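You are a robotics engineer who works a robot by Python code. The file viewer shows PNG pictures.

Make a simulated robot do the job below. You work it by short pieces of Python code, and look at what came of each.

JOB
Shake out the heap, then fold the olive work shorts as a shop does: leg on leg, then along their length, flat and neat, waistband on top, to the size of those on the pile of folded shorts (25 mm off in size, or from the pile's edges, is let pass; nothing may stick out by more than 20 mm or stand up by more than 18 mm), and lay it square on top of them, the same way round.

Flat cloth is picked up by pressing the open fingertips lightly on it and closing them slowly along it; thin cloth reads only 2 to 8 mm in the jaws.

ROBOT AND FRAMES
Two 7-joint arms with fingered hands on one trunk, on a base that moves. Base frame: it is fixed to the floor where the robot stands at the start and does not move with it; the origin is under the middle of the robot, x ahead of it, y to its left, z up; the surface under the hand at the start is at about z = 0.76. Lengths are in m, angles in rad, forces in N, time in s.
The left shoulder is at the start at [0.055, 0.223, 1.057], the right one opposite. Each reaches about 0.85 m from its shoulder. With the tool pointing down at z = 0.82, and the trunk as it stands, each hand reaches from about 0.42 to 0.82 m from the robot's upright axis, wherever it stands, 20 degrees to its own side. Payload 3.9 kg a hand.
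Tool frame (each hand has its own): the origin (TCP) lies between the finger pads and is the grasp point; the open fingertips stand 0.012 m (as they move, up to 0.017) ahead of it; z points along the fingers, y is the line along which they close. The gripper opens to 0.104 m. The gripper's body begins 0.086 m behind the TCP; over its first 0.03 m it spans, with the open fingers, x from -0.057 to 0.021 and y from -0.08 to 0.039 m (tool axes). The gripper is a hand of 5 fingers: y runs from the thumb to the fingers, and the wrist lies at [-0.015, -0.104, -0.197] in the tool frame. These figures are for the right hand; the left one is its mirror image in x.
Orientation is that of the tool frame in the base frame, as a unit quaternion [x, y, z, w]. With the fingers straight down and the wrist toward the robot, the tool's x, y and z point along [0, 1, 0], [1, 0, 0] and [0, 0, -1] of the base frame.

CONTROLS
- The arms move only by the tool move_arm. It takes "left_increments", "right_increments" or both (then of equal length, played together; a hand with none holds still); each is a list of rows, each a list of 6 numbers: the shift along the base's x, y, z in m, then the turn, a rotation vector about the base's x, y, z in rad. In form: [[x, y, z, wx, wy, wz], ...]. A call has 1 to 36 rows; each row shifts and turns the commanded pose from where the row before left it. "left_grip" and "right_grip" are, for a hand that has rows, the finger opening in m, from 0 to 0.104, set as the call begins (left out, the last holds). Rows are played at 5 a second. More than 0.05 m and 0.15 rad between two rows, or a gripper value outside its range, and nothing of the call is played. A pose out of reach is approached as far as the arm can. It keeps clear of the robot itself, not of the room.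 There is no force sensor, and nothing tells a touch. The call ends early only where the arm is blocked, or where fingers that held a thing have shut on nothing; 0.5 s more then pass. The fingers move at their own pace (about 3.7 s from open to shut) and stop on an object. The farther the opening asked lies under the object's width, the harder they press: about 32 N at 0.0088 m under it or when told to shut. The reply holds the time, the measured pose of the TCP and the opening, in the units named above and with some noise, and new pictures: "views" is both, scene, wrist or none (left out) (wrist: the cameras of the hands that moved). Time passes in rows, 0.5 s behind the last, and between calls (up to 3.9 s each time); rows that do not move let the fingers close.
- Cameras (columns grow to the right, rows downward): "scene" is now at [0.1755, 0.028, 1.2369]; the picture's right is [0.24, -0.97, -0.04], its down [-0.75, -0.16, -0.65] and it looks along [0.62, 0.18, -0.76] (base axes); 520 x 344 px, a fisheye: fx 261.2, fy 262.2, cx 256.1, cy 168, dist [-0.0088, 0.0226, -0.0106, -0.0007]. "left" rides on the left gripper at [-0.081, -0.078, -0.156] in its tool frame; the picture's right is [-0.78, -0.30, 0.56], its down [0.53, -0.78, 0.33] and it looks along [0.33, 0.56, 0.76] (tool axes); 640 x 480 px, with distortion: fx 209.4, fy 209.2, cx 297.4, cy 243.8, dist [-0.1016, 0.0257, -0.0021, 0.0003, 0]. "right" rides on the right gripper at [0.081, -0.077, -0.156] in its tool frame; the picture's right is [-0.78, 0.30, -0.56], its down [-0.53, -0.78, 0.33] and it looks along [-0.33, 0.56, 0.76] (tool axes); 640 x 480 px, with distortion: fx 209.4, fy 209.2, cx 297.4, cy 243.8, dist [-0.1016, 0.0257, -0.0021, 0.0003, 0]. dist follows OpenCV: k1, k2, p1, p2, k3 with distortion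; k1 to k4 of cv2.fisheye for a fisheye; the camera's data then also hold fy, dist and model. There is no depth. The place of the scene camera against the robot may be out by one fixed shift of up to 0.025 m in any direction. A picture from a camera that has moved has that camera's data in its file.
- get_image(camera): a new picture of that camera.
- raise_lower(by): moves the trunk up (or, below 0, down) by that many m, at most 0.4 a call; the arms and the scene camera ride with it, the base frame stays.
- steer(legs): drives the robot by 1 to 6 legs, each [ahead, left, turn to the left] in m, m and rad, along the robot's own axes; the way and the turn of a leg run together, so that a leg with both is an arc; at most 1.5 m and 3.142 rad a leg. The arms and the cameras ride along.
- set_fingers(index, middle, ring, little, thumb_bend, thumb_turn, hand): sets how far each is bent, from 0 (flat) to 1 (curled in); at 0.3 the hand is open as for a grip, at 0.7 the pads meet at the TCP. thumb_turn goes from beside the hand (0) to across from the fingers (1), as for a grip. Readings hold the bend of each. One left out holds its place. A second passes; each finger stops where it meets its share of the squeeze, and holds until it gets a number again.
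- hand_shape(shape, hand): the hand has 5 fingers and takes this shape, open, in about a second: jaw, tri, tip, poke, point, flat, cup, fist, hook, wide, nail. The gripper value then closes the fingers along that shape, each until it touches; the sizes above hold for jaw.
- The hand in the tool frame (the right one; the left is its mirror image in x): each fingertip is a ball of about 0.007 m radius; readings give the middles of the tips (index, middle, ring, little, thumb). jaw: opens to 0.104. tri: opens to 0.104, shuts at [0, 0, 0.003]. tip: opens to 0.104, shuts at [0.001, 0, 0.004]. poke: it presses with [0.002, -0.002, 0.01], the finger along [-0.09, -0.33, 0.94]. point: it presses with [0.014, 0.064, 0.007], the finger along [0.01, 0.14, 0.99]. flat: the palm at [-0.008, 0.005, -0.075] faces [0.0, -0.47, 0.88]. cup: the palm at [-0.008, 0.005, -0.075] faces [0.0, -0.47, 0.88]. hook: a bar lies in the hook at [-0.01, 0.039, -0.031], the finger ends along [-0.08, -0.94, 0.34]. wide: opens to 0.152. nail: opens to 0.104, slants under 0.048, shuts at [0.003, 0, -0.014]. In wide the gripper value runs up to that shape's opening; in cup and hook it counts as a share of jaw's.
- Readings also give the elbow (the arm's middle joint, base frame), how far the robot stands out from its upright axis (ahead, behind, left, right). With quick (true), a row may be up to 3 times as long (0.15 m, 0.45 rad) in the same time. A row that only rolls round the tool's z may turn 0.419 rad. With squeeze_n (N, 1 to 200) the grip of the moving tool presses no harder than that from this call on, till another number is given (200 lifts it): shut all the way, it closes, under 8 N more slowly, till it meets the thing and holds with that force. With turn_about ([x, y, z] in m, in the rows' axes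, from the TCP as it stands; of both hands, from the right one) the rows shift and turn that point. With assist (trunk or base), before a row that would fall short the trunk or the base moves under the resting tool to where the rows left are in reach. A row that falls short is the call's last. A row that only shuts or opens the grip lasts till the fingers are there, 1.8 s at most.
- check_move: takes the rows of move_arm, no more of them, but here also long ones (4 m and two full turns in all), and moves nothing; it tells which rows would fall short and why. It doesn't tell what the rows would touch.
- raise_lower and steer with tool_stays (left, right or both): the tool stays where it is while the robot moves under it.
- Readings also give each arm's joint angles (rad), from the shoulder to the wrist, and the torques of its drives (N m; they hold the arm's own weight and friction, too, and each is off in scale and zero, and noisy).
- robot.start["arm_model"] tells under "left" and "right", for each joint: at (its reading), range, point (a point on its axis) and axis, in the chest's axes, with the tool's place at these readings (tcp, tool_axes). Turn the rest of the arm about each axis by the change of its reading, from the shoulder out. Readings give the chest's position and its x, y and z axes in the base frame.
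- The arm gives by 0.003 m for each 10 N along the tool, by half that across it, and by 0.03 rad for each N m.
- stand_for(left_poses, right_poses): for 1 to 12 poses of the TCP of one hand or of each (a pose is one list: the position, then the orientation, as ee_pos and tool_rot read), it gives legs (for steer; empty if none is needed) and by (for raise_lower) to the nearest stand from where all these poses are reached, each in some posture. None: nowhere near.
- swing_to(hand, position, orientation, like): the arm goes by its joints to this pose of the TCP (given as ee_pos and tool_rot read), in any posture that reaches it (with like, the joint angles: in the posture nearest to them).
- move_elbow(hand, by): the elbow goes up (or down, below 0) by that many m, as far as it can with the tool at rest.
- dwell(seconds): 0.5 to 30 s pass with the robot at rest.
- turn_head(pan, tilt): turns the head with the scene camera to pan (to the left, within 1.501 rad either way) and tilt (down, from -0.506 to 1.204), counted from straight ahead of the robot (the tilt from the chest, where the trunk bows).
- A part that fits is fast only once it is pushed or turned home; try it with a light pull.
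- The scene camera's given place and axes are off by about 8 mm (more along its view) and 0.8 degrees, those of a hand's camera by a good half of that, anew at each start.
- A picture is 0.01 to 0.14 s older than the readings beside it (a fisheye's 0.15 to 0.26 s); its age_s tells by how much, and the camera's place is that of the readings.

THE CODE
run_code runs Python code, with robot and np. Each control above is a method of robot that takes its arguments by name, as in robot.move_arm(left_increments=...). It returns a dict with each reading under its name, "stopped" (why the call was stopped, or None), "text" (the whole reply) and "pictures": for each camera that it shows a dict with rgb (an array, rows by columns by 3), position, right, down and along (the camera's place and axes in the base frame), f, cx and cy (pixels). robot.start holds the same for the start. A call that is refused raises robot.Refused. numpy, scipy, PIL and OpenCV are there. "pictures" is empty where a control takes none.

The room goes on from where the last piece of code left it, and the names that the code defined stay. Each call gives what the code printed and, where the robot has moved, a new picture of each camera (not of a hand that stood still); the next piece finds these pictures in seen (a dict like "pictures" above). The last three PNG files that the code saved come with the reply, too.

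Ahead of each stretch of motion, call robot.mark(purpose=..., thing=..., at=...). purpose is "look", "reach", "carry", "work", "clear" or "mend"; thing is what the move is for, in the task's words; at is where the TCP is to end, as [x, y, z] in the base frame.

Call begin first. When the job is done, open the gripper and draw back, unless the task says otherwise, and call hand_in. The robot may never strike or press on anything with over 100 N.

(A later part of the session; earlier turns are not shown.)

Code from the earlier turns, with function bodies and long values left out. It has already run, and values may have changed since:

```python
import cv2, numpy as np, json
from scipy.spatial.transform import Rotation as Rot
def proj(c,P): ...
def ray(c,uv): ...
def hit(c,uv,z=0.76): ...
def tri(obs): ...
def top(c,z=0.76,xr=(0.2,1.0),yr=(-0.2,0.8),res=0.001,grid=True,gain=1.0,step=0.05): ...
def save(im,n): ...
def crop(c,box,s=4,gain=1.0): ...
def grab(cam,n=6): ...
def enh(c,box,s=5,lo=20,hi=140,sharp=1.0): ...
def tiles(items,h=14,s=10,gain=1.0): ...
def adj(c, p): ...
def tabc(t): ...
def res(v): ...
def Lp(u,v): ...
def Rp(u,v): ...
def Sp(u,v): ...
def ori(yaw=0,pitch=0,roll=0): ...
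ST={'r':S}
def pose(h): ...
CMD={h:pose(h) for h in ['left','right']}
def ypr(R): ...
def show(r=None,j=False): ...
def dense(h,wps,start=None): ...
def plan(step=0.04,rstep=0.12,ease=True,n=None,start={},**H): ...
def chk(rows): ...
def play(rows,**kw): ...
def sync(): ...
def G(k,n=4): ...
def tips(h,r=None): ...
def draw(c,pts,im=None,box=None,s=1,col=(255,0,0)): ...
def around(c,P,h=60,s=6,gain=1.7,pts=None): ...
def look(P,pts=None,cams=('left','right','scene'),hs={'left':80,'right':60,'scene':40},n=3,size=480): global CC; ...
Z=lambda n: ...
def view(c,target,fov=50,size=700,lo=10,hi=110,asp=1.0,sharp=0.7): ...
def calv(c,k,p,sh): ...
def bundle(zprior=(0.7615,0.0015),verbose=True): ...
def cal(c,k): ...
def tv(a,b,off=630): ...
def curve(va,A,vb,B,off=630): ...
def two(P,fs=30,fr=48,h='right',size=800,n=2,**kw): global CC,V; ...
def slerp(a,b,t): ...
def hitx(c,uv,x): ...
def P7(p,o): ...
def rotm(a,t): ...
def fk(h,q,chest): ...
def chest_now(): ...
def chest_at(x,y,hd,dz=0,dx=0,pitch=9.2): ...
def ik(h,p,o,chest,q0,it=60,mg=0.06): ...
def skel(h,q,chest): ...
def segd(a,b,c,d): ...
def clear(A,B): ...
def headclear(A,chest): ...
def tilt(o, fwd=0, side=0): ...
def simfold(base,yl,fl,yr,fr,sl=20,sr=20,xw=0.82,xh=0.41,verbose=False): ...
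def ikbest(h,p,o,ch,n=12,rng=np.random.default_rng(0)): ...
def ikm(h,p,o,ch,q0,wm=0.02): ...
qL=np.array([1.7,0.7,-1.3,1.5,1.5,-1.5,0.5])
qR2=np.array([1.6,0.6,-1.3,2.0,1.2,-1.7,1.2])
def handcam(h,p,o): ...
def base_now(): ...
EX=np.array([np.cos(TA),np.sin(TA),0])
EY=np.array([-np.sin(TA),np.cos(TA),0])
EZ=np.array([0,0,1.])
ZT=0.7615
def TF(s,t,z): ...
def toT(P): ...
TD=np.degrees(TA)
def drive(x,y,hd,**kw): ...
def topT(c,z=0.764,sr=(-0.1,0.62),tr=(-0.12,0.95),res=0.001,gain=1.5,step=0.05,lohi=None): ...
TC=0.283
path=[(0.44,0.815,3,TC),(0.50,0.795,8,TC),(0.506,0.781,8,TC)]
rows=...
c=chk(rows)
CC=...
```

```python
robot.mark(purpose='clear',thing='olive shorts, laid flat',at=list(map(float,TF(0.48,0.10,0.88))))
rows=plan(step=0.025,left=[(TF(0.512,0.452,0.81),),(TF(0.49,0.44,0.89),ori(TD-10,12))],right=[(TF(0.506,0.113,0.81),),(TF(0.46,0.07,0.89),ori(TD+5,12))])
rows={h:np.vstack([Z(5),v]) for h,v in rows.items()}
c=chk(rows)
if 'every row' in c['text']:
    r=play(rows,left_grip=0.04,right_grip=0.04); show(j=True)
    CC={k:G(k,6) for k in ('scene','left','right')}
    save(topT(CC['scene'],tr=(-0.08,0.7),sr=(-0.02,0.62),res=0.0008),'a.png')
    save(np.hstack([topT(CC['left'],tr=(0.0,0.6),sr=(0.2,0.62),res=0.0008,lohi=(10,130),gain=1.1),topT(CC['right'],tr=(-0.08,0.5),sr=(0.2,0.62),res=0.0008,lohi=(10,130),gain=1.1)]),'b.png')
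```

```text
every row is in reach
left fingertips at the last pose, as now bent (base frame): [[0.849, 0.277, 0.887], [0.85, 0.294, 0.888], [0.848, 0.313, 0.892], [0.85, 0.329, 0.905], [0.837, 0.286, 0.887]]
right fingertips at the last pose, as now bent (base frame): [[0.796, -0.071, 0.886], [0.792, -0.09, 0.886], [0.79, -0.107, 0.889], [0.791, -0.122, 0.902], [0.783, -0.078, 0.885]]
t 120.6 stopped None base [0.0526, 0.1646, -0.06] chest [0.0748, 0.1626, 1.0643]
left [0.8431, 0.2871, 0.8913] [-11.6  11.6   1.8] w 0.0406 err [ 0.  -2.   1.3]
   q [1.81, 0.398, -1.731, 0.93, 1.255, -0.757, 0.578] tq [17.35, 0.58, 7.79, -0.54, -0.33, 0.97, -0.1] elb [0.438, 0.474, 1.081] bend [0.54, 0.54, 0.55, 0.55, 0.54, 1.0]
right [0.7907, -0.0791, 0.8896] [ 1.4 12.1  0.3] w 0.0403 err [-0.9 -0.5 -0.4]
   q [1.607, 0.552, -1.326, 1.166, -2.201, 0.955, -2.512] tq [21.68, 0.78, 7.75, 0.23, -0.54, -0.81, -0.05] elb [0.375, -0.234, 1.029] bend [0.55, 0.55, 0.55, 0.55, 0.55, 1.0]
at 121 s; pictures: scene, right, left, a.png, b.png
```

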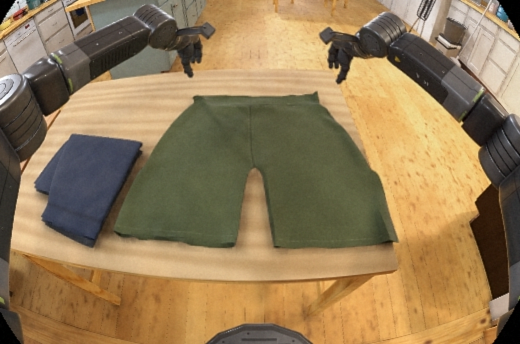

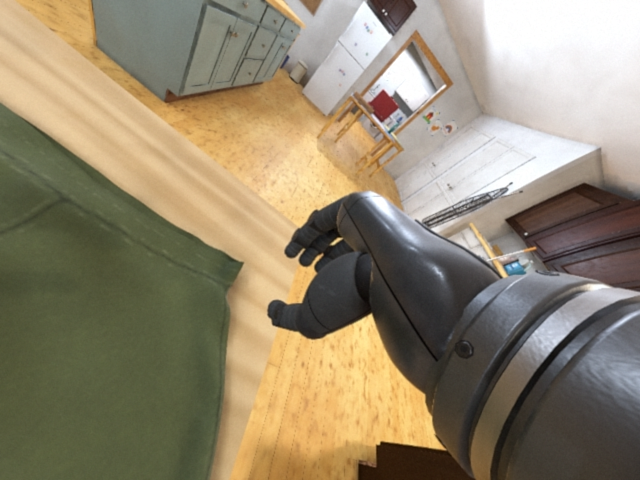

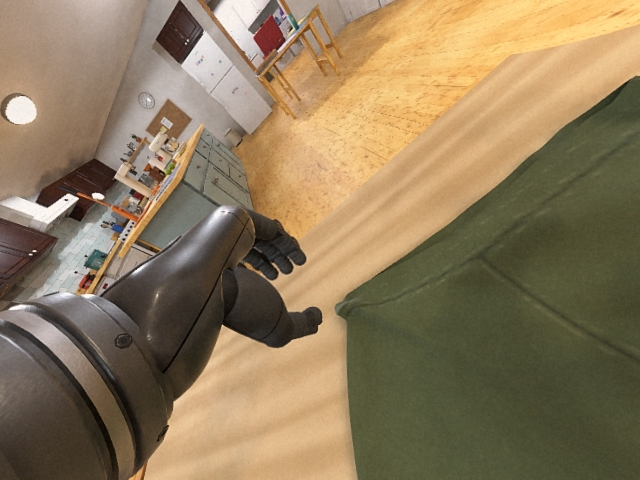

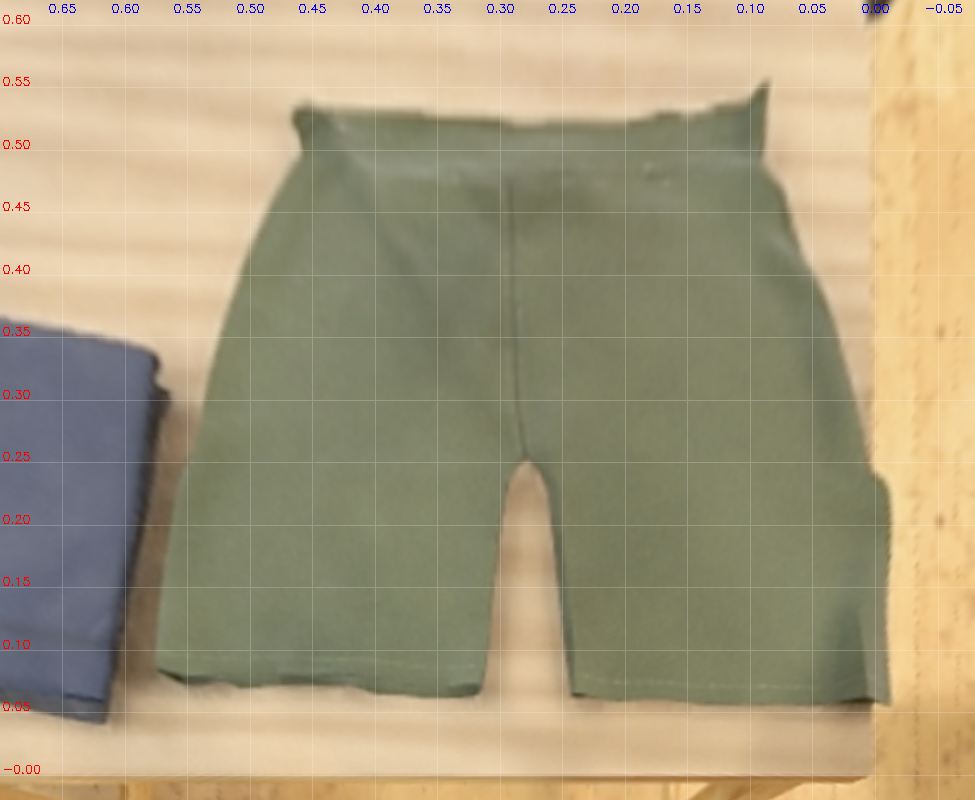

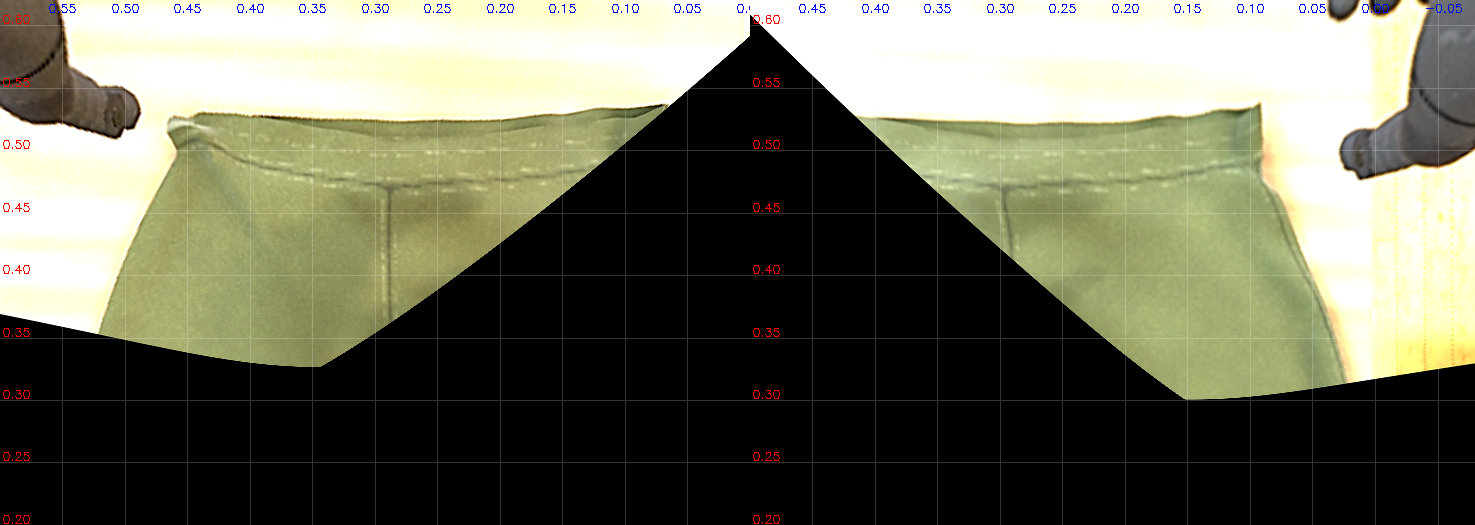

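```python
Vl=view(CC['left'],TF(0.51,0.44,0.77),28,600,lo=10,hi=120); Vr=view(CC['right'],TF(0.51,0.11,0.77),28,600,lo=10,hi=120)
Vsl=view(CC['scene'],TF(0.51,0.44,0.77),11,600,lo=10,hi=140); Vsr=view(CC['scene'],TF(0.51,0.11,0.77),11,600,lo=10,hi=140)
save(np.vstack([np.hstack([Vl['rgb'],Vr['rgb']]),np.hstack([Vsl['rgb'],Vsr['rgb']])]),'a.png')
```

```text
at 121 s; pictures: a.png
```

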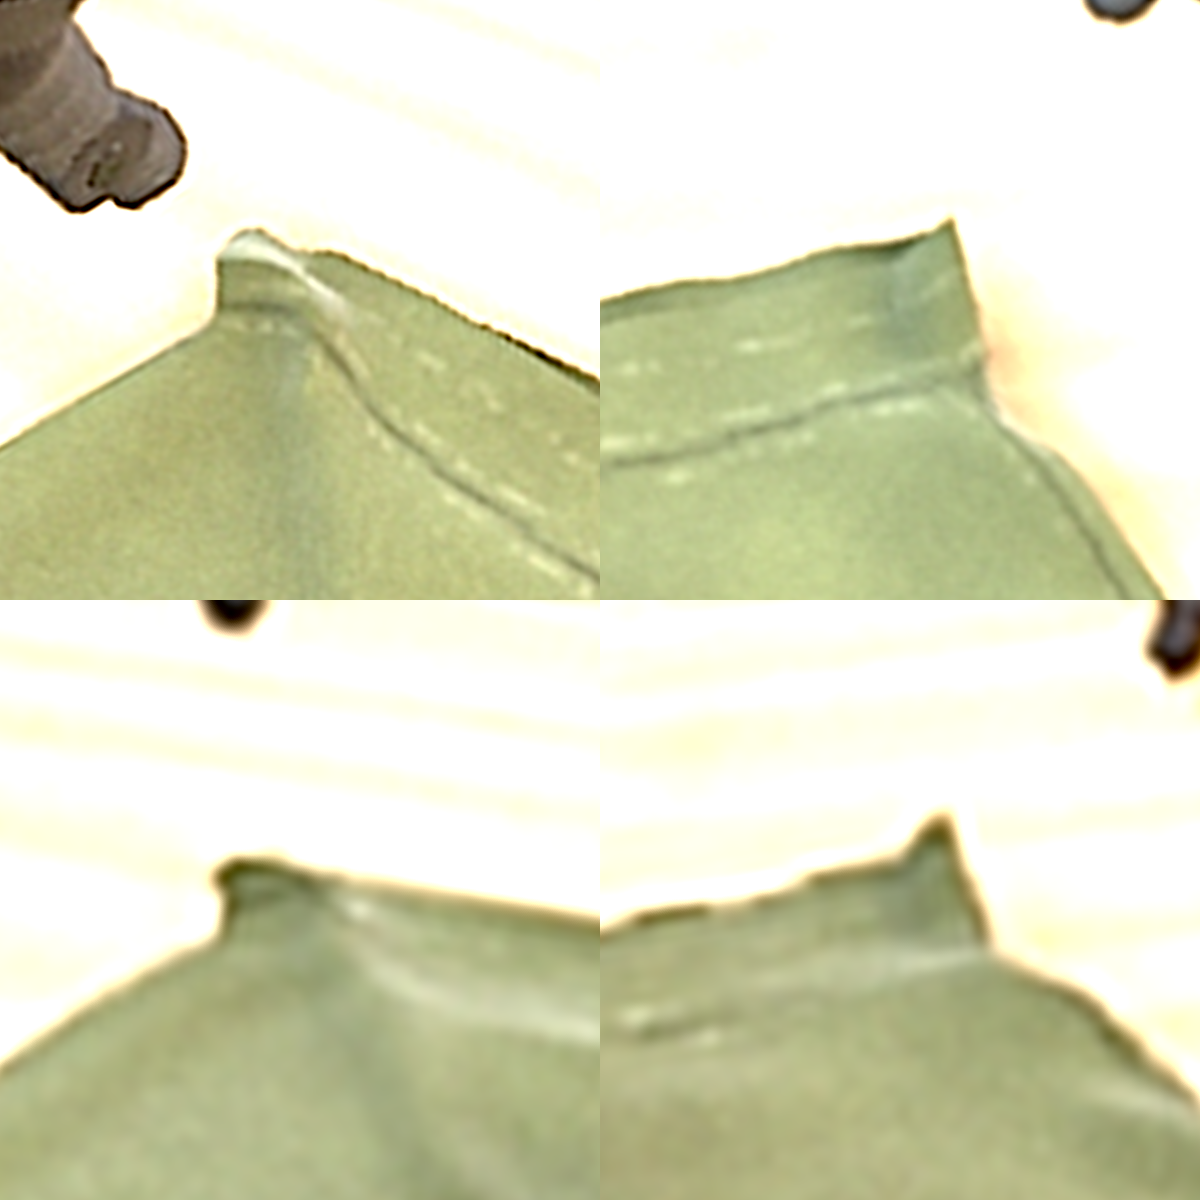

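```python
def T3(*o):
    p,e=tri(o); return toT(p).round(4),np.round(e,4)
print('L ridge',T3((Vl,(250,230)),(Vsl,(245,258))),T3((Vl,(218,260)),(Vsl,(218,280))),T3((Vl,(214,322)),(Vsl,(222,338))))
print('R corner',T3((Vr,(350,218)),(Vsr,(345,215))),T3((Vr,(388,355)),(Vsr,(390,350))))
C2={k:G(k,8) for k in ('scene','left','right')}
Vs=view(C2['scene'],TF(0.15,0.0,0.765),36,800,lo=10,hi=140)
save(np.hstack([Vs['rgb'],view(C2['scene'],TF(0.15,0.54,0.765),36,800,lo=10,hi=140)['rgb']]),'a.png')
save(np.hstack([view(C2['left'],TF(0.51,0.44,0.77),28,600,lo=10,hi=120)['rgb'],view(C2['right'],TF(0.51,0.11,0.77),28,600,lo=10,hi=120)['rgb']]),'b.png')
```

```text
L ridge (array([0.5206, 0.4585, 0.7732]), array([0.0012, 0.0012])) (array([0.5092, 0.4619, 0.7731]), array([0.0006, 0.0006])) (array([0.4978, 0.4575, 0.7636]), array([0.0004, 0.0004]))
R corner (array([0.5217, 0.0956, 0.7859]), array([0.0004, 0.0004])) (array([0.4971, 0.0896, 0.7597]), array([0.0003, 0.0003]))
at 121 s; pictures: a.png, b.png
```

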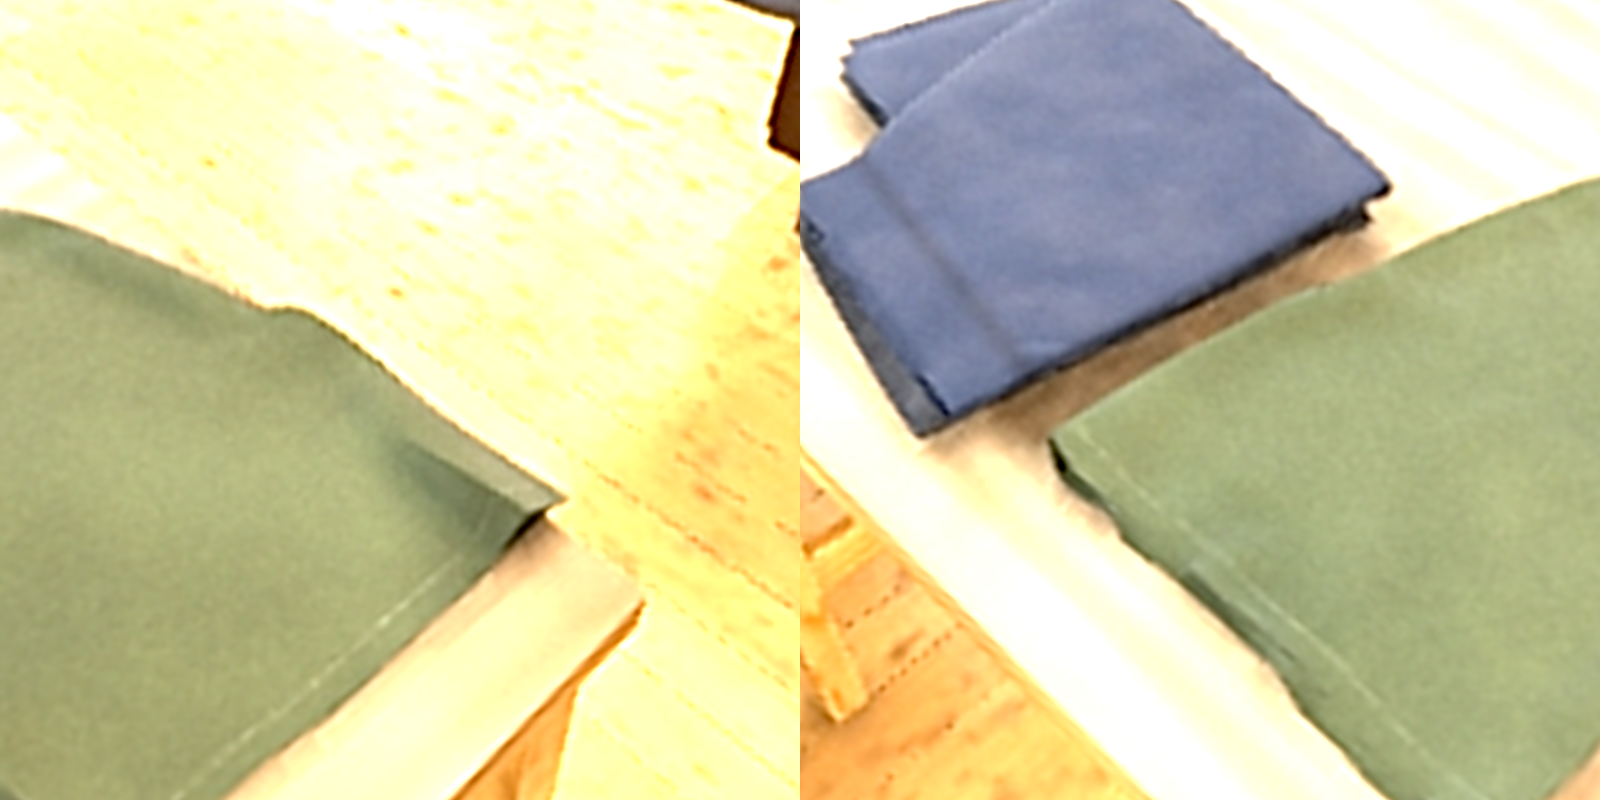

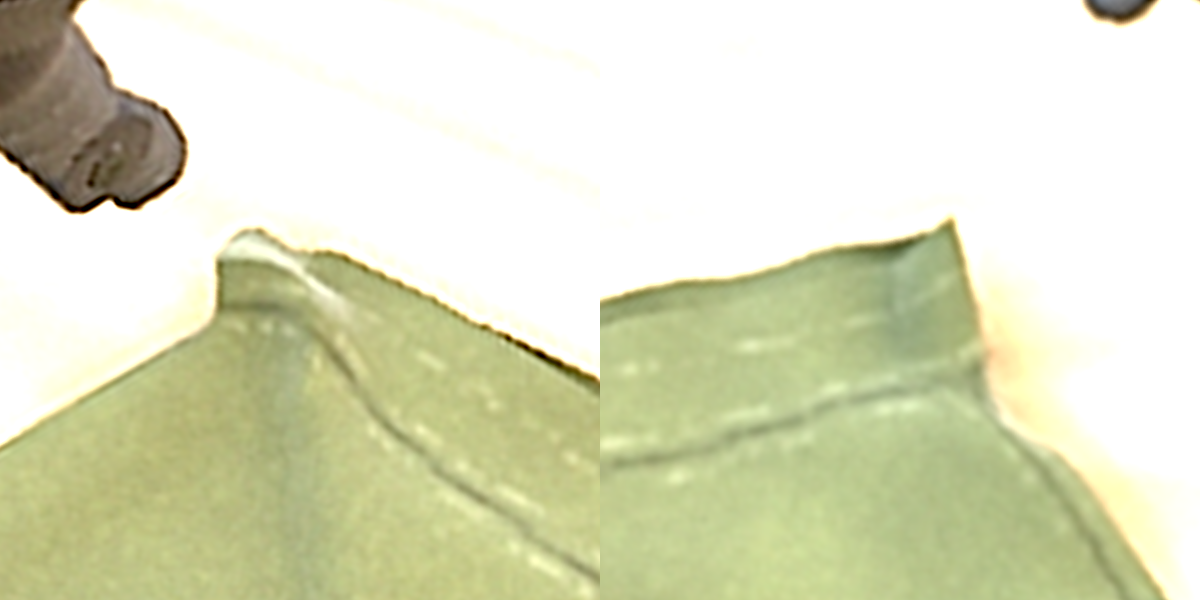

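```python
def oT(yaw,pitch=0,roll=0,fwd=0,side=0): return Rot.from_euler('z',TD,degrees=True)*tilt(ori(yaw,pitch,roll),fwd,side)
def sim(seq,ql,qr):
    for base,(pl,ol),(pr,o_r) in seq:
        ch=chest_at(*base)
        ql,el,ml=ikm('left',pl,ol,ch,ql); qr,er,mr=ikm('right',pr,o_r,ch,qr)
        a,b=skel('left',ql,ch),skel('right',qr,ch)
        print(base,'L %.3f %.2f R %.3f %.2f clr %.3f head %.3f %.3f'%(el,ml,er,mr,clear(a,b),headclear(a,ch),headclear(b,ch)),'elbz',a[0][1][2].round(2),b[0][1][2].round(2))
    return ql,qr
for A_,B_ in [((0.06,0.14,-21),(0.075,0.37,-21)),((0.07,0.13,-18),(0.085,0.36,-10))]:
    seq=[(A_,(TF(0.508,0.103,0.776),oT(-60,0,0,15)),(TF(0.075,0.0,0.776),oT(85,10))),
     (A_,(TF(0.508,0.165,0.89),oT(-65,0,0,15)),(TF(0.08,0.16,0.98),oT(85,0))),
     (B_,(TF(0.515,0.395,0.89),oT(-65,0,0,15)),(TF(0.09,0.39,0.98),oT(85,0))),
     (B_,(TF(0.52,0.45,0.785),oT(-80,20,0,20)),(TF(0.10,0.565,0.785),oT(90,-10))),
     (B_,(TF(0.52,0.45,0.785),oT(-80,35,0,25)),(TF(0.10,0.565,0.785),oT(90,-25)))]
    print(sim(seq,qL,qR2))
```

```text
(0.06, 0.14, -21) L 0.004 0.18 R 0.000 0.69 clr 0.244 head 0.241 0.279 elbz 1.0 0.91
(0.06, 0.14, -21) L 0.000 0.56 R 0.000 0.63 clr 0.166 head 0.285 0.110 elbz 1.04 1.05
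(0.075, 0.37, -21) L 0.000 0.48 R 0.000 0.66 clr 0.156 head 0.280 0.117 elbz 1.04 1.07
(0.075, 0.37, -21) L 0.002 0.22 R 0.000 0.28 clr 0.029 head 0.287 0.144 elbz 0.97 0.99
(0.075, 0.37, -21) L 0.012 0.13 R 0.000 0.10 clr -0.010 head 0.287 0.152 elbz 0.96 1.02
(array([ 1.3479,  0.2874, -0.4005,  0.1641,  1.9223, -1.1356, -2.1681]), array([ 1.5968, -0.2971, -1.6006,  1.3613,  1.4907, -1.3493, -0.223 ]))
(0.07, 0.13, -18) L 0.003 0.20 R 0.000 0.59 clr 0.244 head 0.235 0.265 elbz 1.0 0.91
(0.07, 0.13, -18) L 0.000 0.58 R 0.000 0.54 clr 0.167 head 0.279 0.099 elbz 1.04 1.05
(0.085, 0.36, -10) L 0.015 0.13 R 0.000 0.46 clr 0.110 head 0.218 0.112 elbz 1.06 1.06
(0.085, 0.36, -10) L 0.024 0.11 R 0.000 0.48 clr 0.023 head 0.250 0.134 elbz 0.99 0.99
(0.085, 0.36, -10) L 0.034 0.11 R 0.000 0.30 clr -0.010 head 0.255 0.144 elbz 0.96 1.02
(array([ 1.388 ,  0.093 , -0.6473,  0.1435,  2.0954, -1.0557, -2.1804]), array([ 1.6205, -0.0995, -1.6152,  1.5527,  1.4693, -1.327 , -0.0314]))
at 121 s; pictures: none, as the robot has not moved
```

```python
robot.mark(purpose='reach',thing='right waist corner and right hem corner of the shorts',at=list(map(float,TF(0.508,0.103,0.776))))
r=drive(0.09,0.15,-21); show(); print(toT(pose('left')[0]),toT(pose('right')[0]))
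ch=chest_now()
pr_=TF(0.072,-0.012,0.85); or_=oT(85,10)
q,e,mg=ikm('right',pr_,or_,ch,qR2); print(q,e,mg)
q0=np.array(ST['r']['right_joint angles'])
for t in np.linspace(0,1,9):
    qq=q0+(q-q0)*t; sk=skel('right',qq,ch); print(toT(fk('right',qq,ch)[0]).round(2),'cam',toT(sk[5][1]).round(2),'clr',round(clear(sk,skel('left',ST['r']['left_joint angles'],ch)),2))
```

```text
leg [ 0.04  -0.006 -0.307] -> [0.0902, 0.1487, -0.361] None [0.84, 0.42, 0.4, 0.45]
t 122.3 stopped None base [0.0902, 0.1487, -0.361] chest [0.111, 0.142, 1.0642]
left [0.8811, 0.029, 0.8909] [-29.2  11.6   1.8] w 0.0406 err [ 0.  -2.   1.3]
right [0.7205, -0.3043, 0.889] [-16.   12.4   0.1] w 0.0403 err [-0.9 -0.5 -0.4]
[0.5431 0.1826 0.8909] [ 0.4022 -0.1595  0.889 ]
[ 1.0452  0.9695 -0.8025  1.9661  1.9553 -1.3785 -0.9457] 7.544800971155426e-05 0.5472191289668227
[ 0.4  -0.16  0.89] cam [ 0.31 -0.06  1.03] clr 0.18
[ 0.4  -0.04  0.93] cam [ 0.29 -0.06  1.09] clr 0.15
[ 0.39 -0.    1.03] cam [ 0.27 -0.12  1.13] clr 0.09
[ 0.38 -0.05  1.1 ] cam [ 0.26 -0.2   1.1 ] clr 0.15
[ 0.39 -0.13  1.1 ] cam [ 0.24 -0.24  1.03] clr 0.21
[ 0.37 -0.18  1.02] cam [ 0.2  -0.22  0.95] clr 0.24
[ 0.32 -0.16  0.91] cam [ 0.13 -0.17  0.92] clr 0.26
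[ 0.21 -0.09  0.84] cam [ 0.05 -0.12  0.93] clr 0.27
[ 0.07 -0.01  0.85] cam [-0.02 -0.11  0.99] clr 0.32
at 122 s; pictures: scene, right, left
```

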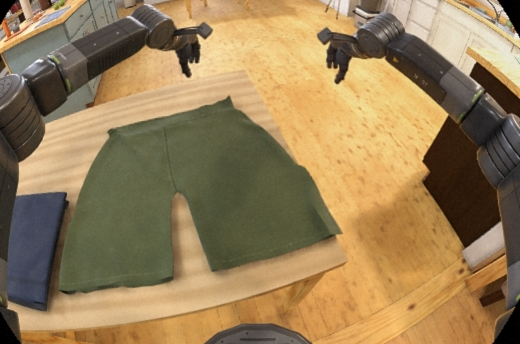

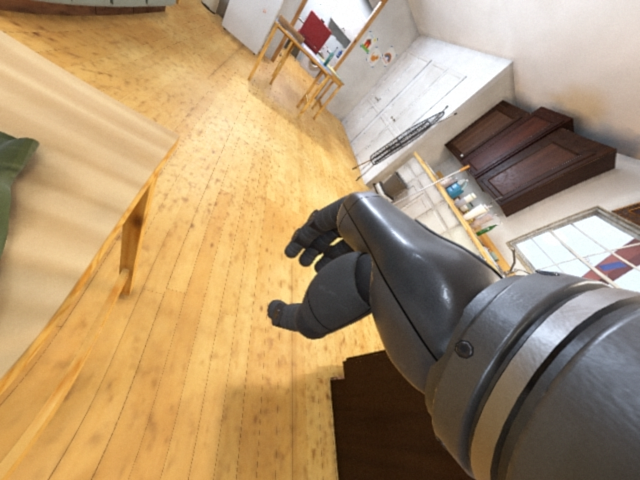

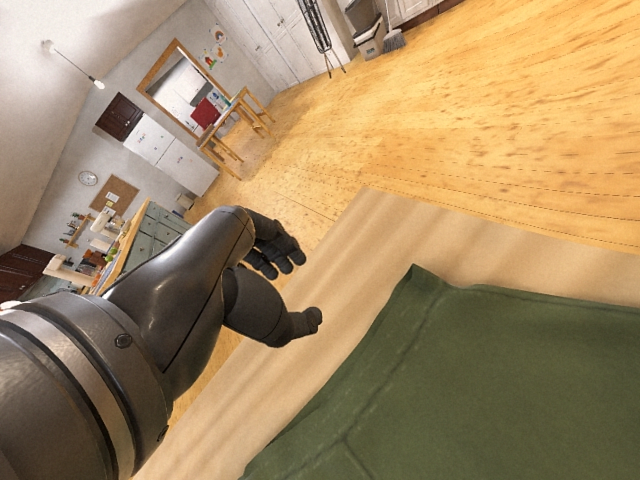

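```python
robot.mark(purpose='reach',thing='right hem corner of the shorts',at=list(map(float,TF(0.075,0.0,0.776))))
try:
    r=robot.swing_to(hand='right',position=list(map(float,pr_)),orientation=or_.as_quat().tolist(),like=list(map(float,q))); ST['r']=r
    CMD['right']=pose('right'); show(j=True)
except robot.Refused as e: print('refused',e)
```

```text
t 128.1 stopped None base [0.0903, 0.1487, -0.361] chest [0.1099, 0.1422, 1.0639]
left [0.8805, 0.029, 0.8911] [-29.2  11.6   1.8] w 0.0406 err [-0.6 -2.   1.5]
   q [1.81, 0.396, -1.731, 0.923, 1.258, -0.757, 0.572] tq [17.95, -0.17, 7.71, -0.65, -0.3, 0.88, 0.02] elb [0.552, 0.328, 1.08] bend [0.54, 0.54, 0.55, 0.55, 0.54, 1.0]
right [0.3986, -0.1378, 0.8502] [81.7 10.  -0.1] w 0.0403 err [0. 0. 0.]
   q [1.011, 0.956, -0.75, 1.972, 1.941, -1.403, -0.937] tq [12.86, 4.45, 7.28, 0.75, 1.17, 0.62, -0.02] elb [0.121, -0.379, 0.938] bend [0.55, 0.55, 0.55, 0.55, 0.55, 1.0]
at 128 s; pictures: scene, right
```

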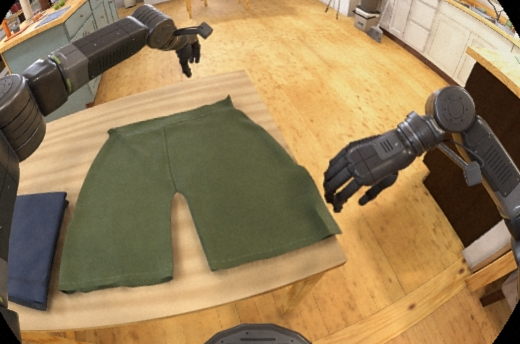

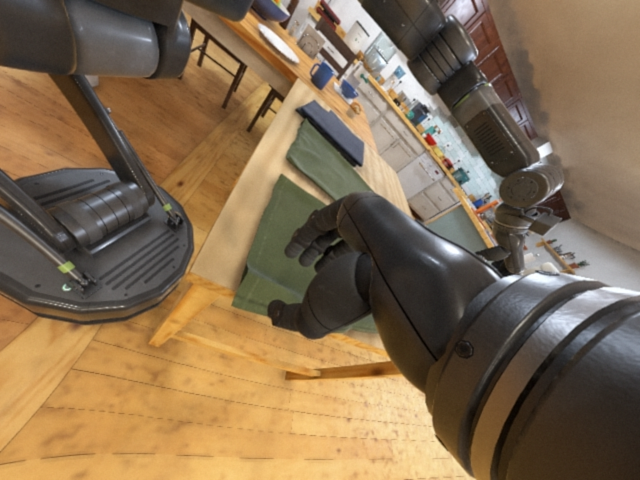

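```python
CC={k:G(k,6) for k in ('scene','left','right')}
Vr=view(CC['right'],TF(0.085,0.0,0.768),30,600,lo=10,hi=150); Vsr=view(CC['scene'],TF(0.085,0.0,0.768),16,600,lo=10,hi=150)
Vl=view(CC['left'],TF(0.50,0.11,0.77),28,600,lo=10,hi=130); Vsl=view(CC['scene'],TF(0.50,0.11,0.77),11,600,lo=10,hi=150)
tc=[TF(0,0,ZT),TF(0.05,0,ZT),TF(0.0,0.03,ZT)]
save(np.vstack([np.hstack([Vl['rgb'],draw(Vr,tc)]),np.hstack([Vsl['rgb'],draw(Vsr,tc)])]),'a.png')
save(topT(CC['scene'],tr=(-0.08,0.7),sr=(-0.04,0.72),res=0.001,z=0.763),'b.png')
```

```text
at 128 s; pictures: a.png, b.png
```

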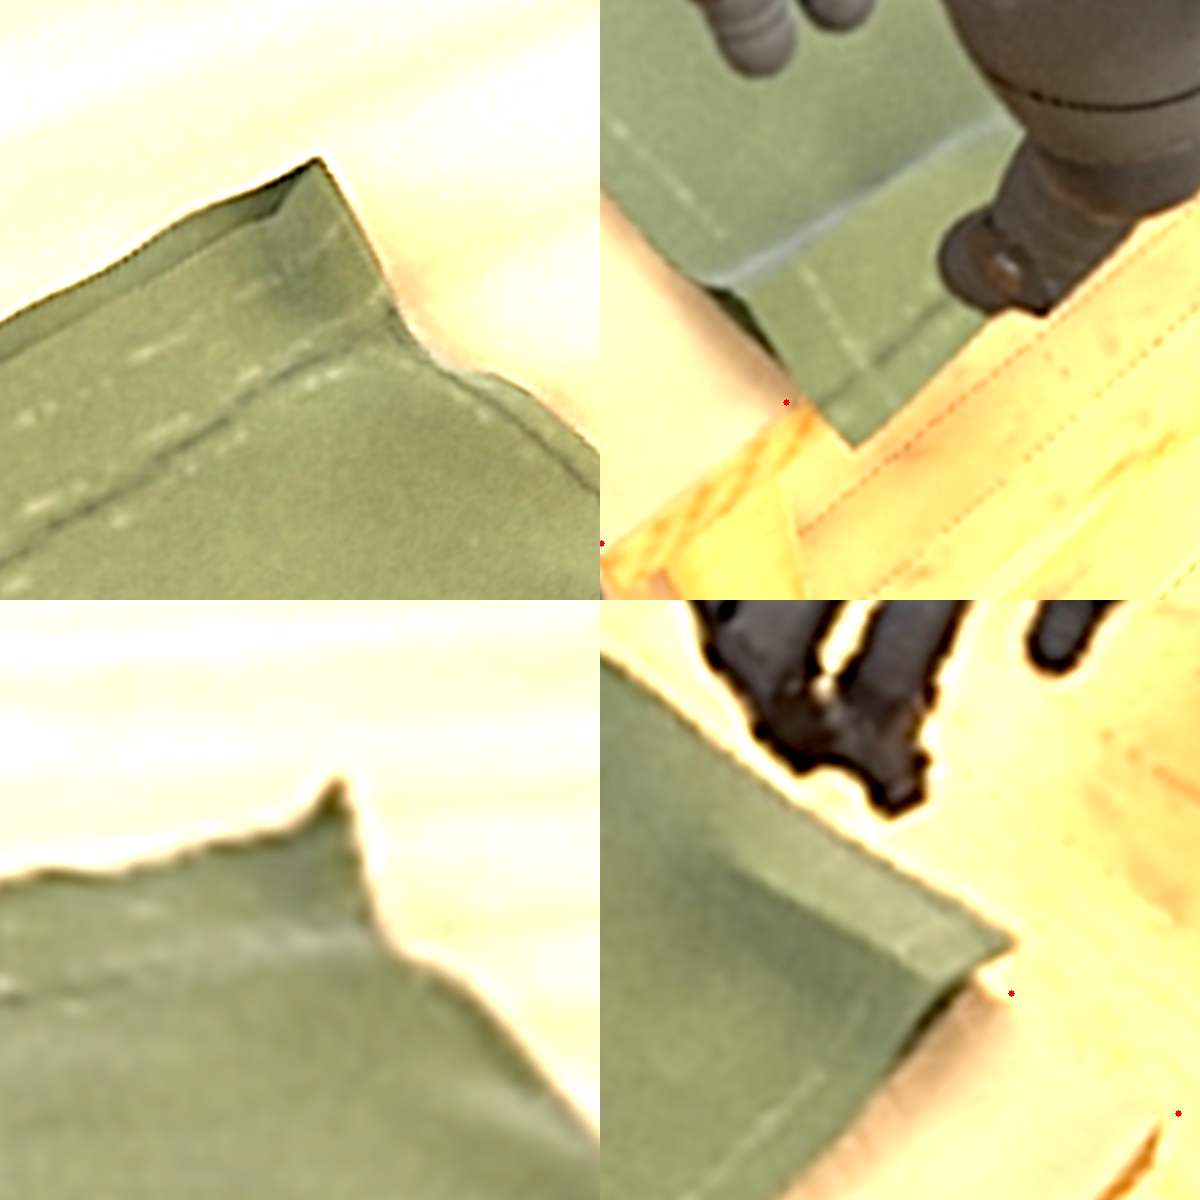

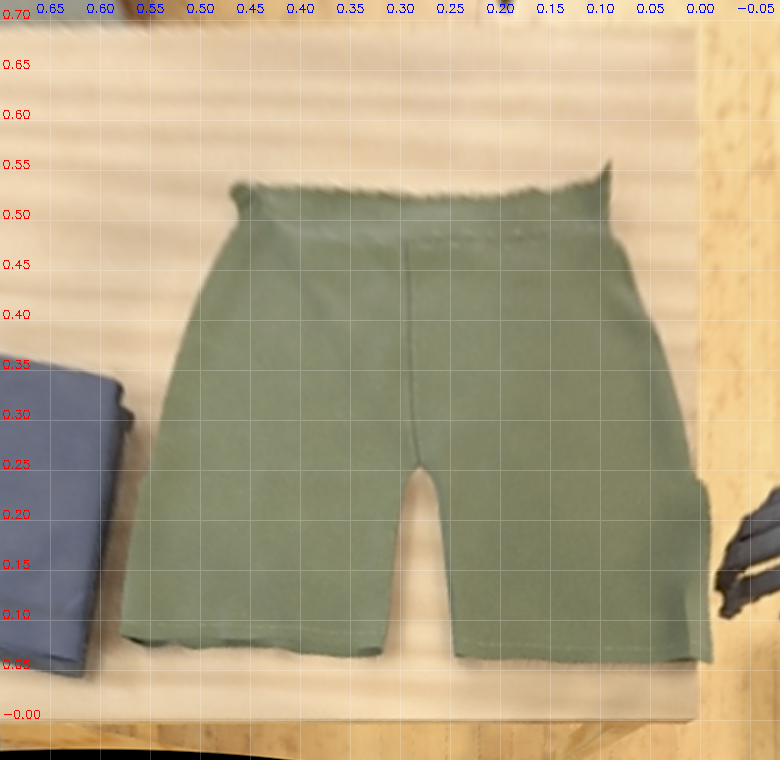

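```python
print('hem corner',T3((Vr,(255,447)),(Vsr,(418,342))),'kink',T3((Vr,(148,292)),(Vsr,(345,380))),'base',T3((Vr,(100,283)),(Vsr,(290,460))))
print('waist tip',T3((Vl,(319,157)),(Vsl,(342,175))),'band low',T3((Vl,(397,308)),(Vsl,(385,335))))
print(toT(hit(Vl,[(0,325),(130,255),(200,210),(278,213),(440,365),(500,375),(598,450)],0.765)))
print(toT(hit(Vr,[(255,447),(400,310),(100,283),(0,190)],0.765)))
```

```text
hem corner (array([ 0.0582, -0.0158,  0.7538]), array([0.0016, 0.0016])) kink (array([0.0563, 0.0169, 0.7828]), array([0.0011, 0.0011])) base (array([0.0558, 0.0356, 0.7685]), array([0.0027, 0.0027]))
waist tip (array([0.5212, 0.0956, 0.7904]), array([0.0007, 0.0007])) band low (array([0.4901, 0.0905, 0.7648]), array([0.0006, 0.0006]))
[[0.5266 0.1737 0.765 ]
 [0.5294 0.14   0.765 ]
 [0.5328 0.1204 0.765 ]
 [0.5239 0.1041 0.765 ]
 [0.4735 0.0876 0.765 ]
 [0.4655 0.0766 0.765 ]
 [0.4408 0.0657 0.765 ]]
[[ 0.0532 -0.0204  0.765 ]
 [ 0.1019 -0.0165  0.765 ]
 [ 0.0541  0.0373  0.765 ]
 [ 0.0524  0.0774  0.765 ]]
at 128 s; pictures: none, as the robot has not moved
```

```python
def jawtips(h,w):
    sx=1 if h=='right' else -1; d=w/2+0.007
    return np.array([[0.006*sx,d,0.0045],[-0.011*sx,d,0.0045],[-0.027*sx,d,0],[-0.042*sx,d+0.004,-0.0124],[0,-d-0.001,0.003]])
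oL=oT(-68,-6,0,16); pL=TF(0.507,0.099,0.7745)
oR=oT(88,60); pR=TF(0.079,-0.007,0.772)
print(toT(pL+oL.apply(jawtips('left',0.03))).round(4)); print(toT(pR+oR.apply(jawtips('right',0.05))).round(4))
ch=chest_now()
print(ikm('left',pL,oL,ch,np.array(ST['r']['left_joint angles'])))
q,e,mg=ikm('right',pR,oR,ch,np.array(ST['r']['right_joint angles'])); print(q,e,mg,[toT(s_[1]).round(2) for s_ in skel('right',q,ch)])
rows=plan(step=0.025,left=[(TF(0.512,0.108,0.84),oL),(TF(0.508,0.100,0.812),)],right=[(TF(0.078,-0.055,0.815),oT(88,45)),(TF(0.079,-0.05,0.774),oR)])
print(len(rows['left'])); c=chk(rows)
```

```text
[[0.5112 0.0769 0.7687]
 [0.5264 0.0833 0.773 ]
 [0.5396 0.0888 0.7814]
 [0.5516 0.0896 0.7973]
 [0.4988 0.1205 0.7715]]
[[ 0.0737  0.0131  0.7975]
 [ 0.0907  0.0125  0.7975]
 [ 0.1065  0.008   0.7997]
 [ 0.1212 -0.0012  0.8094]
 [ 0.0785 -0.0209  0.7419]]
(array([ 1.5582,  0.0005, -1.3828,  0.2917,  1.5668, -0.7947, -0.7664]), np.float64(0.0013931727405730777), np.float64(0.2568302232213233))
[ 0.5186  0.6079 -0.3885  1.3565  2.3679 -1.6639 -1.6016] 0.00012445008430535492 0.3432634114354849 [array([-0.21, -0.18,  0.81]), array([ 0.09, -0.23,  0.78]), array([ 0.09, -0.23,  0.78]), array([ 0.09, -0.08,  0.79]), array([ 0.08, -0.01,  0.77]), array([-0.01, -0.18,  0.78])]
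11
every row is in reach
left fingertips at the last pose, as now bent (base frame): [[0.847, -0.081, 0.808], [0.862, -0.074, 0.813], [0.875, -0.07, 0.821], [0.887, -0.067, 0.837], [0.832, -0.027, 0.811]]
right fingertips at the last pose, as now bent (base frame): [[0.401, -0.159, 0.795], [0.418, -0.16, 0.795], [0.434, -0.165, 0.797], [0.447, -0.176, 0.805], [0.404, -0.188, 0.748]]
at 128 s; pictures: scene
```

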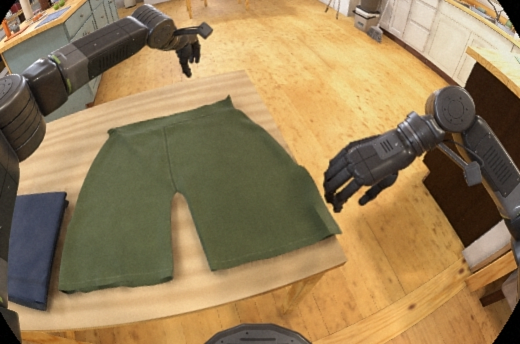

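```python
oL=oT(-62,-10,0,21); print(toT(pL+oL.apply(jawtips('left',0.03))).round(4))
rows=plan(step=0.025,left=[(TF(0.510,0.108,0.84),oL),(TF(0.506,0.100,0.812),)],right=[(TF(0.078,-0.055,0.815),oT(88,45)),(TF(0.079,-0.05,0.774),oR)])
c=chk(rows)
if 'every row' in c['text']:
    r=play(rows,left_grip=0.032,right_grip=0.05); show(j=True)
    CC={k:G(k,4) for k in ('scene','left','right')}
    Vr=view(CC['right'],TF(0.075,-0.02,0.768),40,600,lo=10,hi=150); Vsr=view(CC['scene'],TF(0.075,-0.02,0.768),18,600,lo=10,hi=150)
    Vl=view(CC['left'],TF(0.505,0.10,0.785),36,600,lo=10,hi=130); Vsl=view(CC['scene'],TF(0.505,0.10,0.785),11,600,lo=10,hi=150)
    save(np.vstack([np.hstack([draw(Vl,tips('left')),draw(Vr,tips('right'))]),np.hstack([draw(Vsl,tips('left')),draw(Vsr,tips('right'))])]),'a.png')
    print(toT(tips('left')),toT(tips('right')))
```

```text
[[0.5142 0.0777 0.7684]
 [0.5282 0.0857 0.7738]
 [0.5401 0.0925 0.7831]
 [0.551  0.0942 0.7996]
 [0.4965 0.1195 0.7716]]
every row is in reach
left fingertips at the last pose, as now bent (base frame): [[0.849, -0.08, 0.808], [0.862, -0.072, 0.813], [0.875, -0.066, 0.823], [0.885, -0.062, 0.84], [0.827, -0.028, 0.811]]
right fingertips at the last pose, as now bent (base frame): [[0.401, -0.159, 0.795], [0.418, -0.161, 0.795], [0.434, -0.166, 0.797], [0.447, -0.176, 0.805], [0.404, -0.188, 0.748]]
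t 131.4 stopped None base [0.0903, 0.1487, -0.361] chest [0.1096, 0.1416, 1.0644]
left [0.8389, -0.0534, 0.8135] [-61.9  -0.2  20.6] w 0.0304 err [-0.4 -2.1  1.5]
   q [1.674, 0.11, -1.684, 0.641, 1.389, -0.761, -0.19] tq [18.67, -0.12, 5.85, -1.02, -0.14, 0.96, -0.04] elb [0.535, 0.236, 1.039] bend [0.58, 0.58, 0.58, 0.57, 0.58, 1.0]
right [0.4057, -0.176, 0.773] [84.5 60.   0.1] w 0.0486 err [ 1.4  0.2 -1. ]
   q [0.644, 0.744, -0.597, 1.234, 2.548, -1.689, -1.726] tq [13.58, 5.89, 5.5, 2.42, 1.79, -0.19, -0.02] elb [0.111, -0.325, 0.847] bend [0.51, 0.51, 0.51, 0.51, 0.51, 1.0]
[[0.5141 0.0758 0.8068]
 [0.5278 0.0841 0.8132]
 [0.5394 0.0907 0.8229]
 [0.5513 0.0954 0.8401]
 [0.4932 0.1191 0.8113]] [[ 0.0757 -0.03    0.7992]
 [ 0.0924 -0.0303  0.7988]
 [ 0.1095 -0.0344  0.8014]
 [ 0.1225 -0.0444  0.8082]
 [ 0.0804 -0.0639  0.7429]]
at 131 s; pictures: scene, right, left, a.png
```

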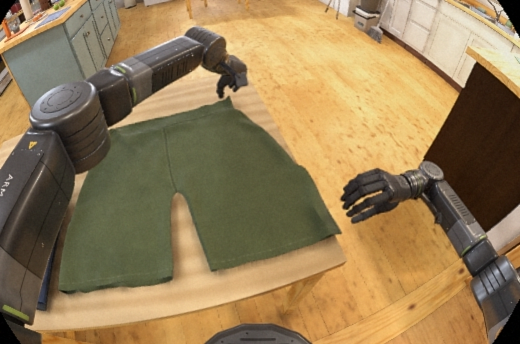

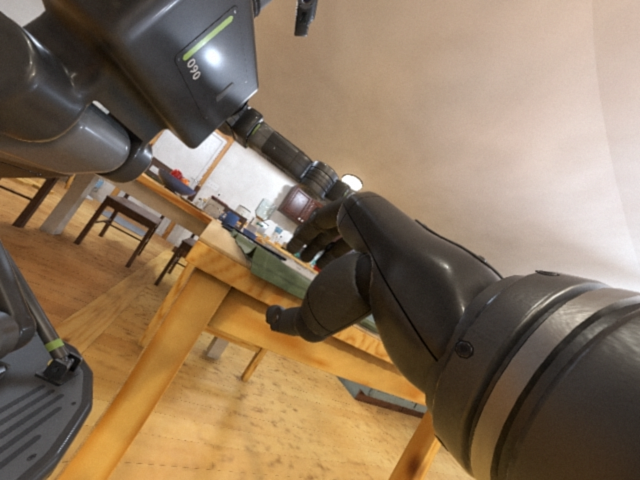

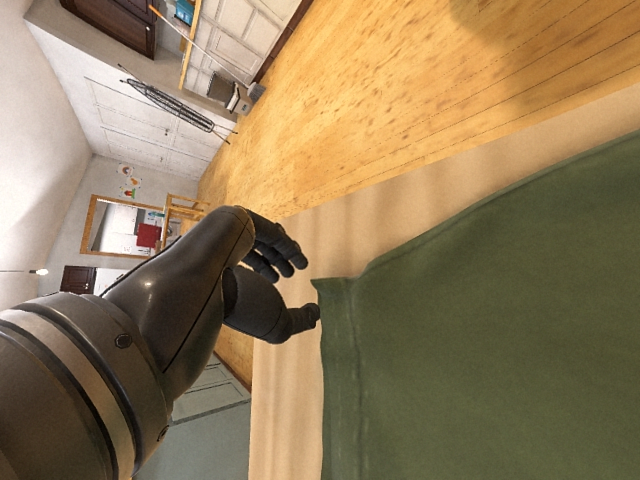

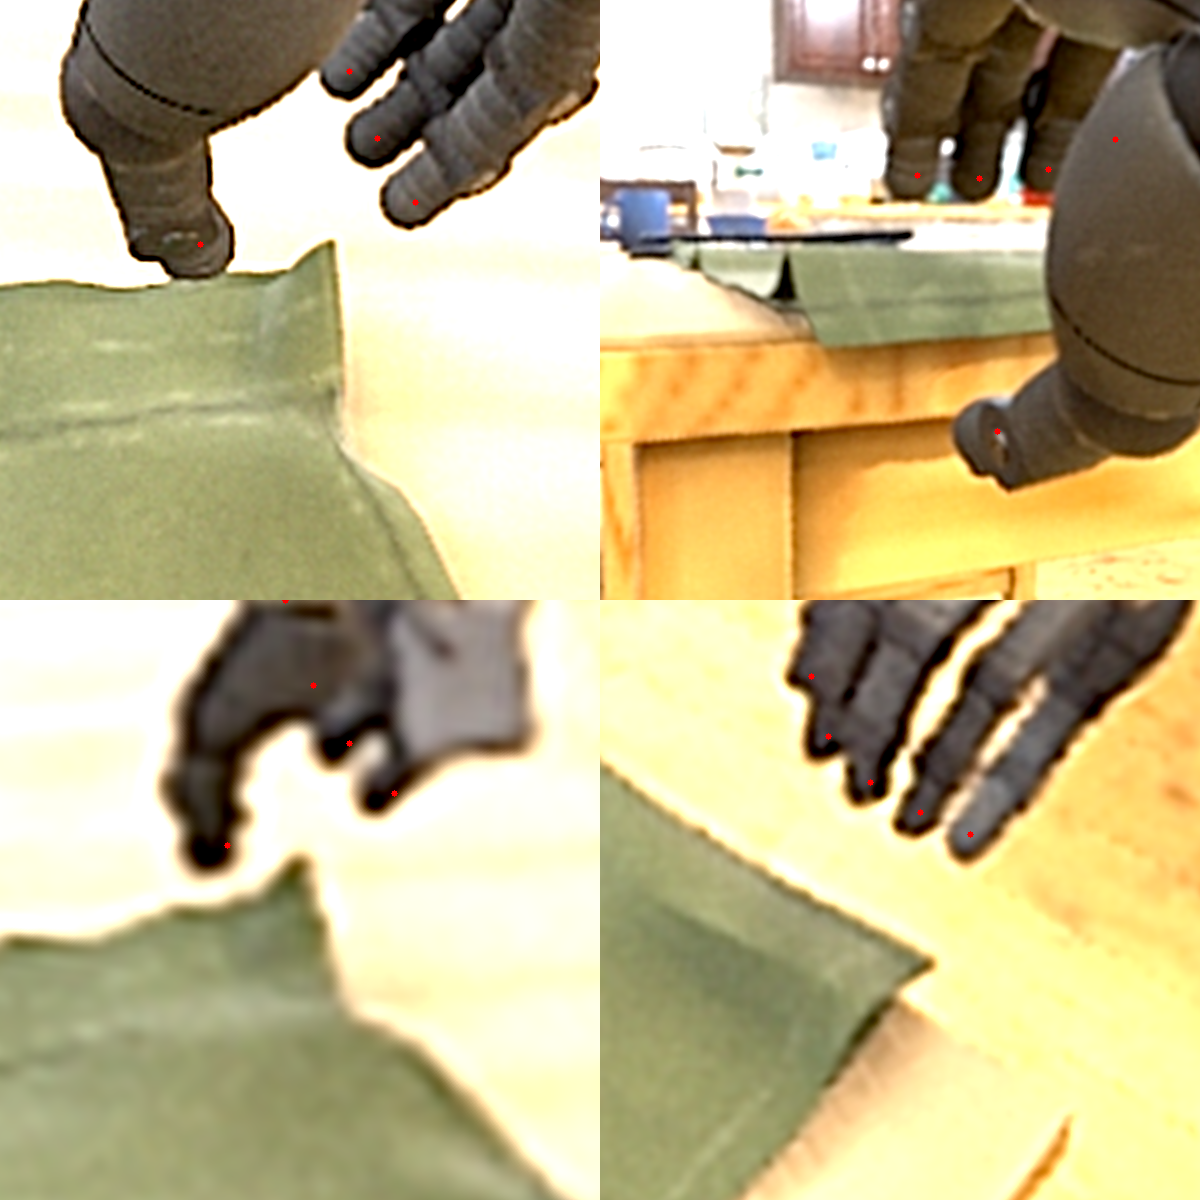

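```python
rows=plan(step=0.012,left=[(TF(0.508,0.100,0.772),)],right=[(TF(0.078,-0.007,0.774),)])
r=play(rows); show(j=True); print(toT(tips('left')),toT(tips('right')))
def four(Pl,Pr,fl=36,fr=40,fsl=11,fsr=18,n=3,dots=True,name='a.png'):
    global CC,Vl,Vr,Vsl,Vsr
    CC={k:G(k,n) for k in ('scene','left','right')}
    Vr=view(CC['right'],Pr,fr,600,lo=5,hi=140); Vsr=view(CC['scene'],Pr,fsr,600,lo=5,hi=140)
    Vl=view(CC['left'],Pl,fl,600,lo=5,hi=130); Vsl=view(CC['scene'],Pl,fsl,600,lo=5,hi=140)
    d=(lambda V,h:draw(V,tips(h))) if dots else (lambda V,h:V['rgb'])
    save(np.vstack([np.hstack([d(Vl,'left'),d(Vr,'right')]),np.hstack([d(Vsl,'left'),d(Vsr,'right')])]),name)
four(pose('left')[0],pose('right')[0])
```

```text
t 133.1 stopped None base [0.0903, 0.1487, -0.361] chest [0.1088, 0.1418, 1.0645]
left [0.8418, -0.0539, 0.7753] [-61.8  -0.   20.7] w 0.0304 err [ 0.5 -2.5  3.3]
   q [1.599, 0.065, -1.662, 0.536, 1.384, -0.702, -0.251] tq [16.16, -1.24, 4.57, -0.22, -0.03, 0.68, -0.12] elb [0.528, 0.223, 1.015] bend [0.58, 0.58, 0.58, 0.57, 0.58, 1.0]
right [0.4063, -0.1338, 0.7732] [84.5 60.   0.1] w 0.0486 err [ 0.5 -0.6 -0.8]
   q [0.588, 0.721, -0.593, 1.365, 2.519, -1.576, -1.698] tq [13.03, 5.18, 5.39, 2.3, 1.89, -0.25, -0.08] elb [0.103, -0.316, 0.836] bend [0.51, 0.51, 0.51, 0.51, 0.51, 1.0]
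[[0.5164 0.0766 0.769 ]
 [0.5308 0.0838 0.7751]
 [0.5424 0.0904 0.7848]
 [0.5541 0.0952 0.802 ]
 [0.496  0.1188 0.773 ]] [[ 0.0738  0.0122  0.7994]
 [ 0.0905  0.0118  0.799 ]
 [ 0.1077  0.0078  0.8016]
 [ 0.1206 -0.0022  0.8084]
 [ 0.0785 -0.0217  0.7431]]
at 133 s; pictures: scene, right, left, a.png
```

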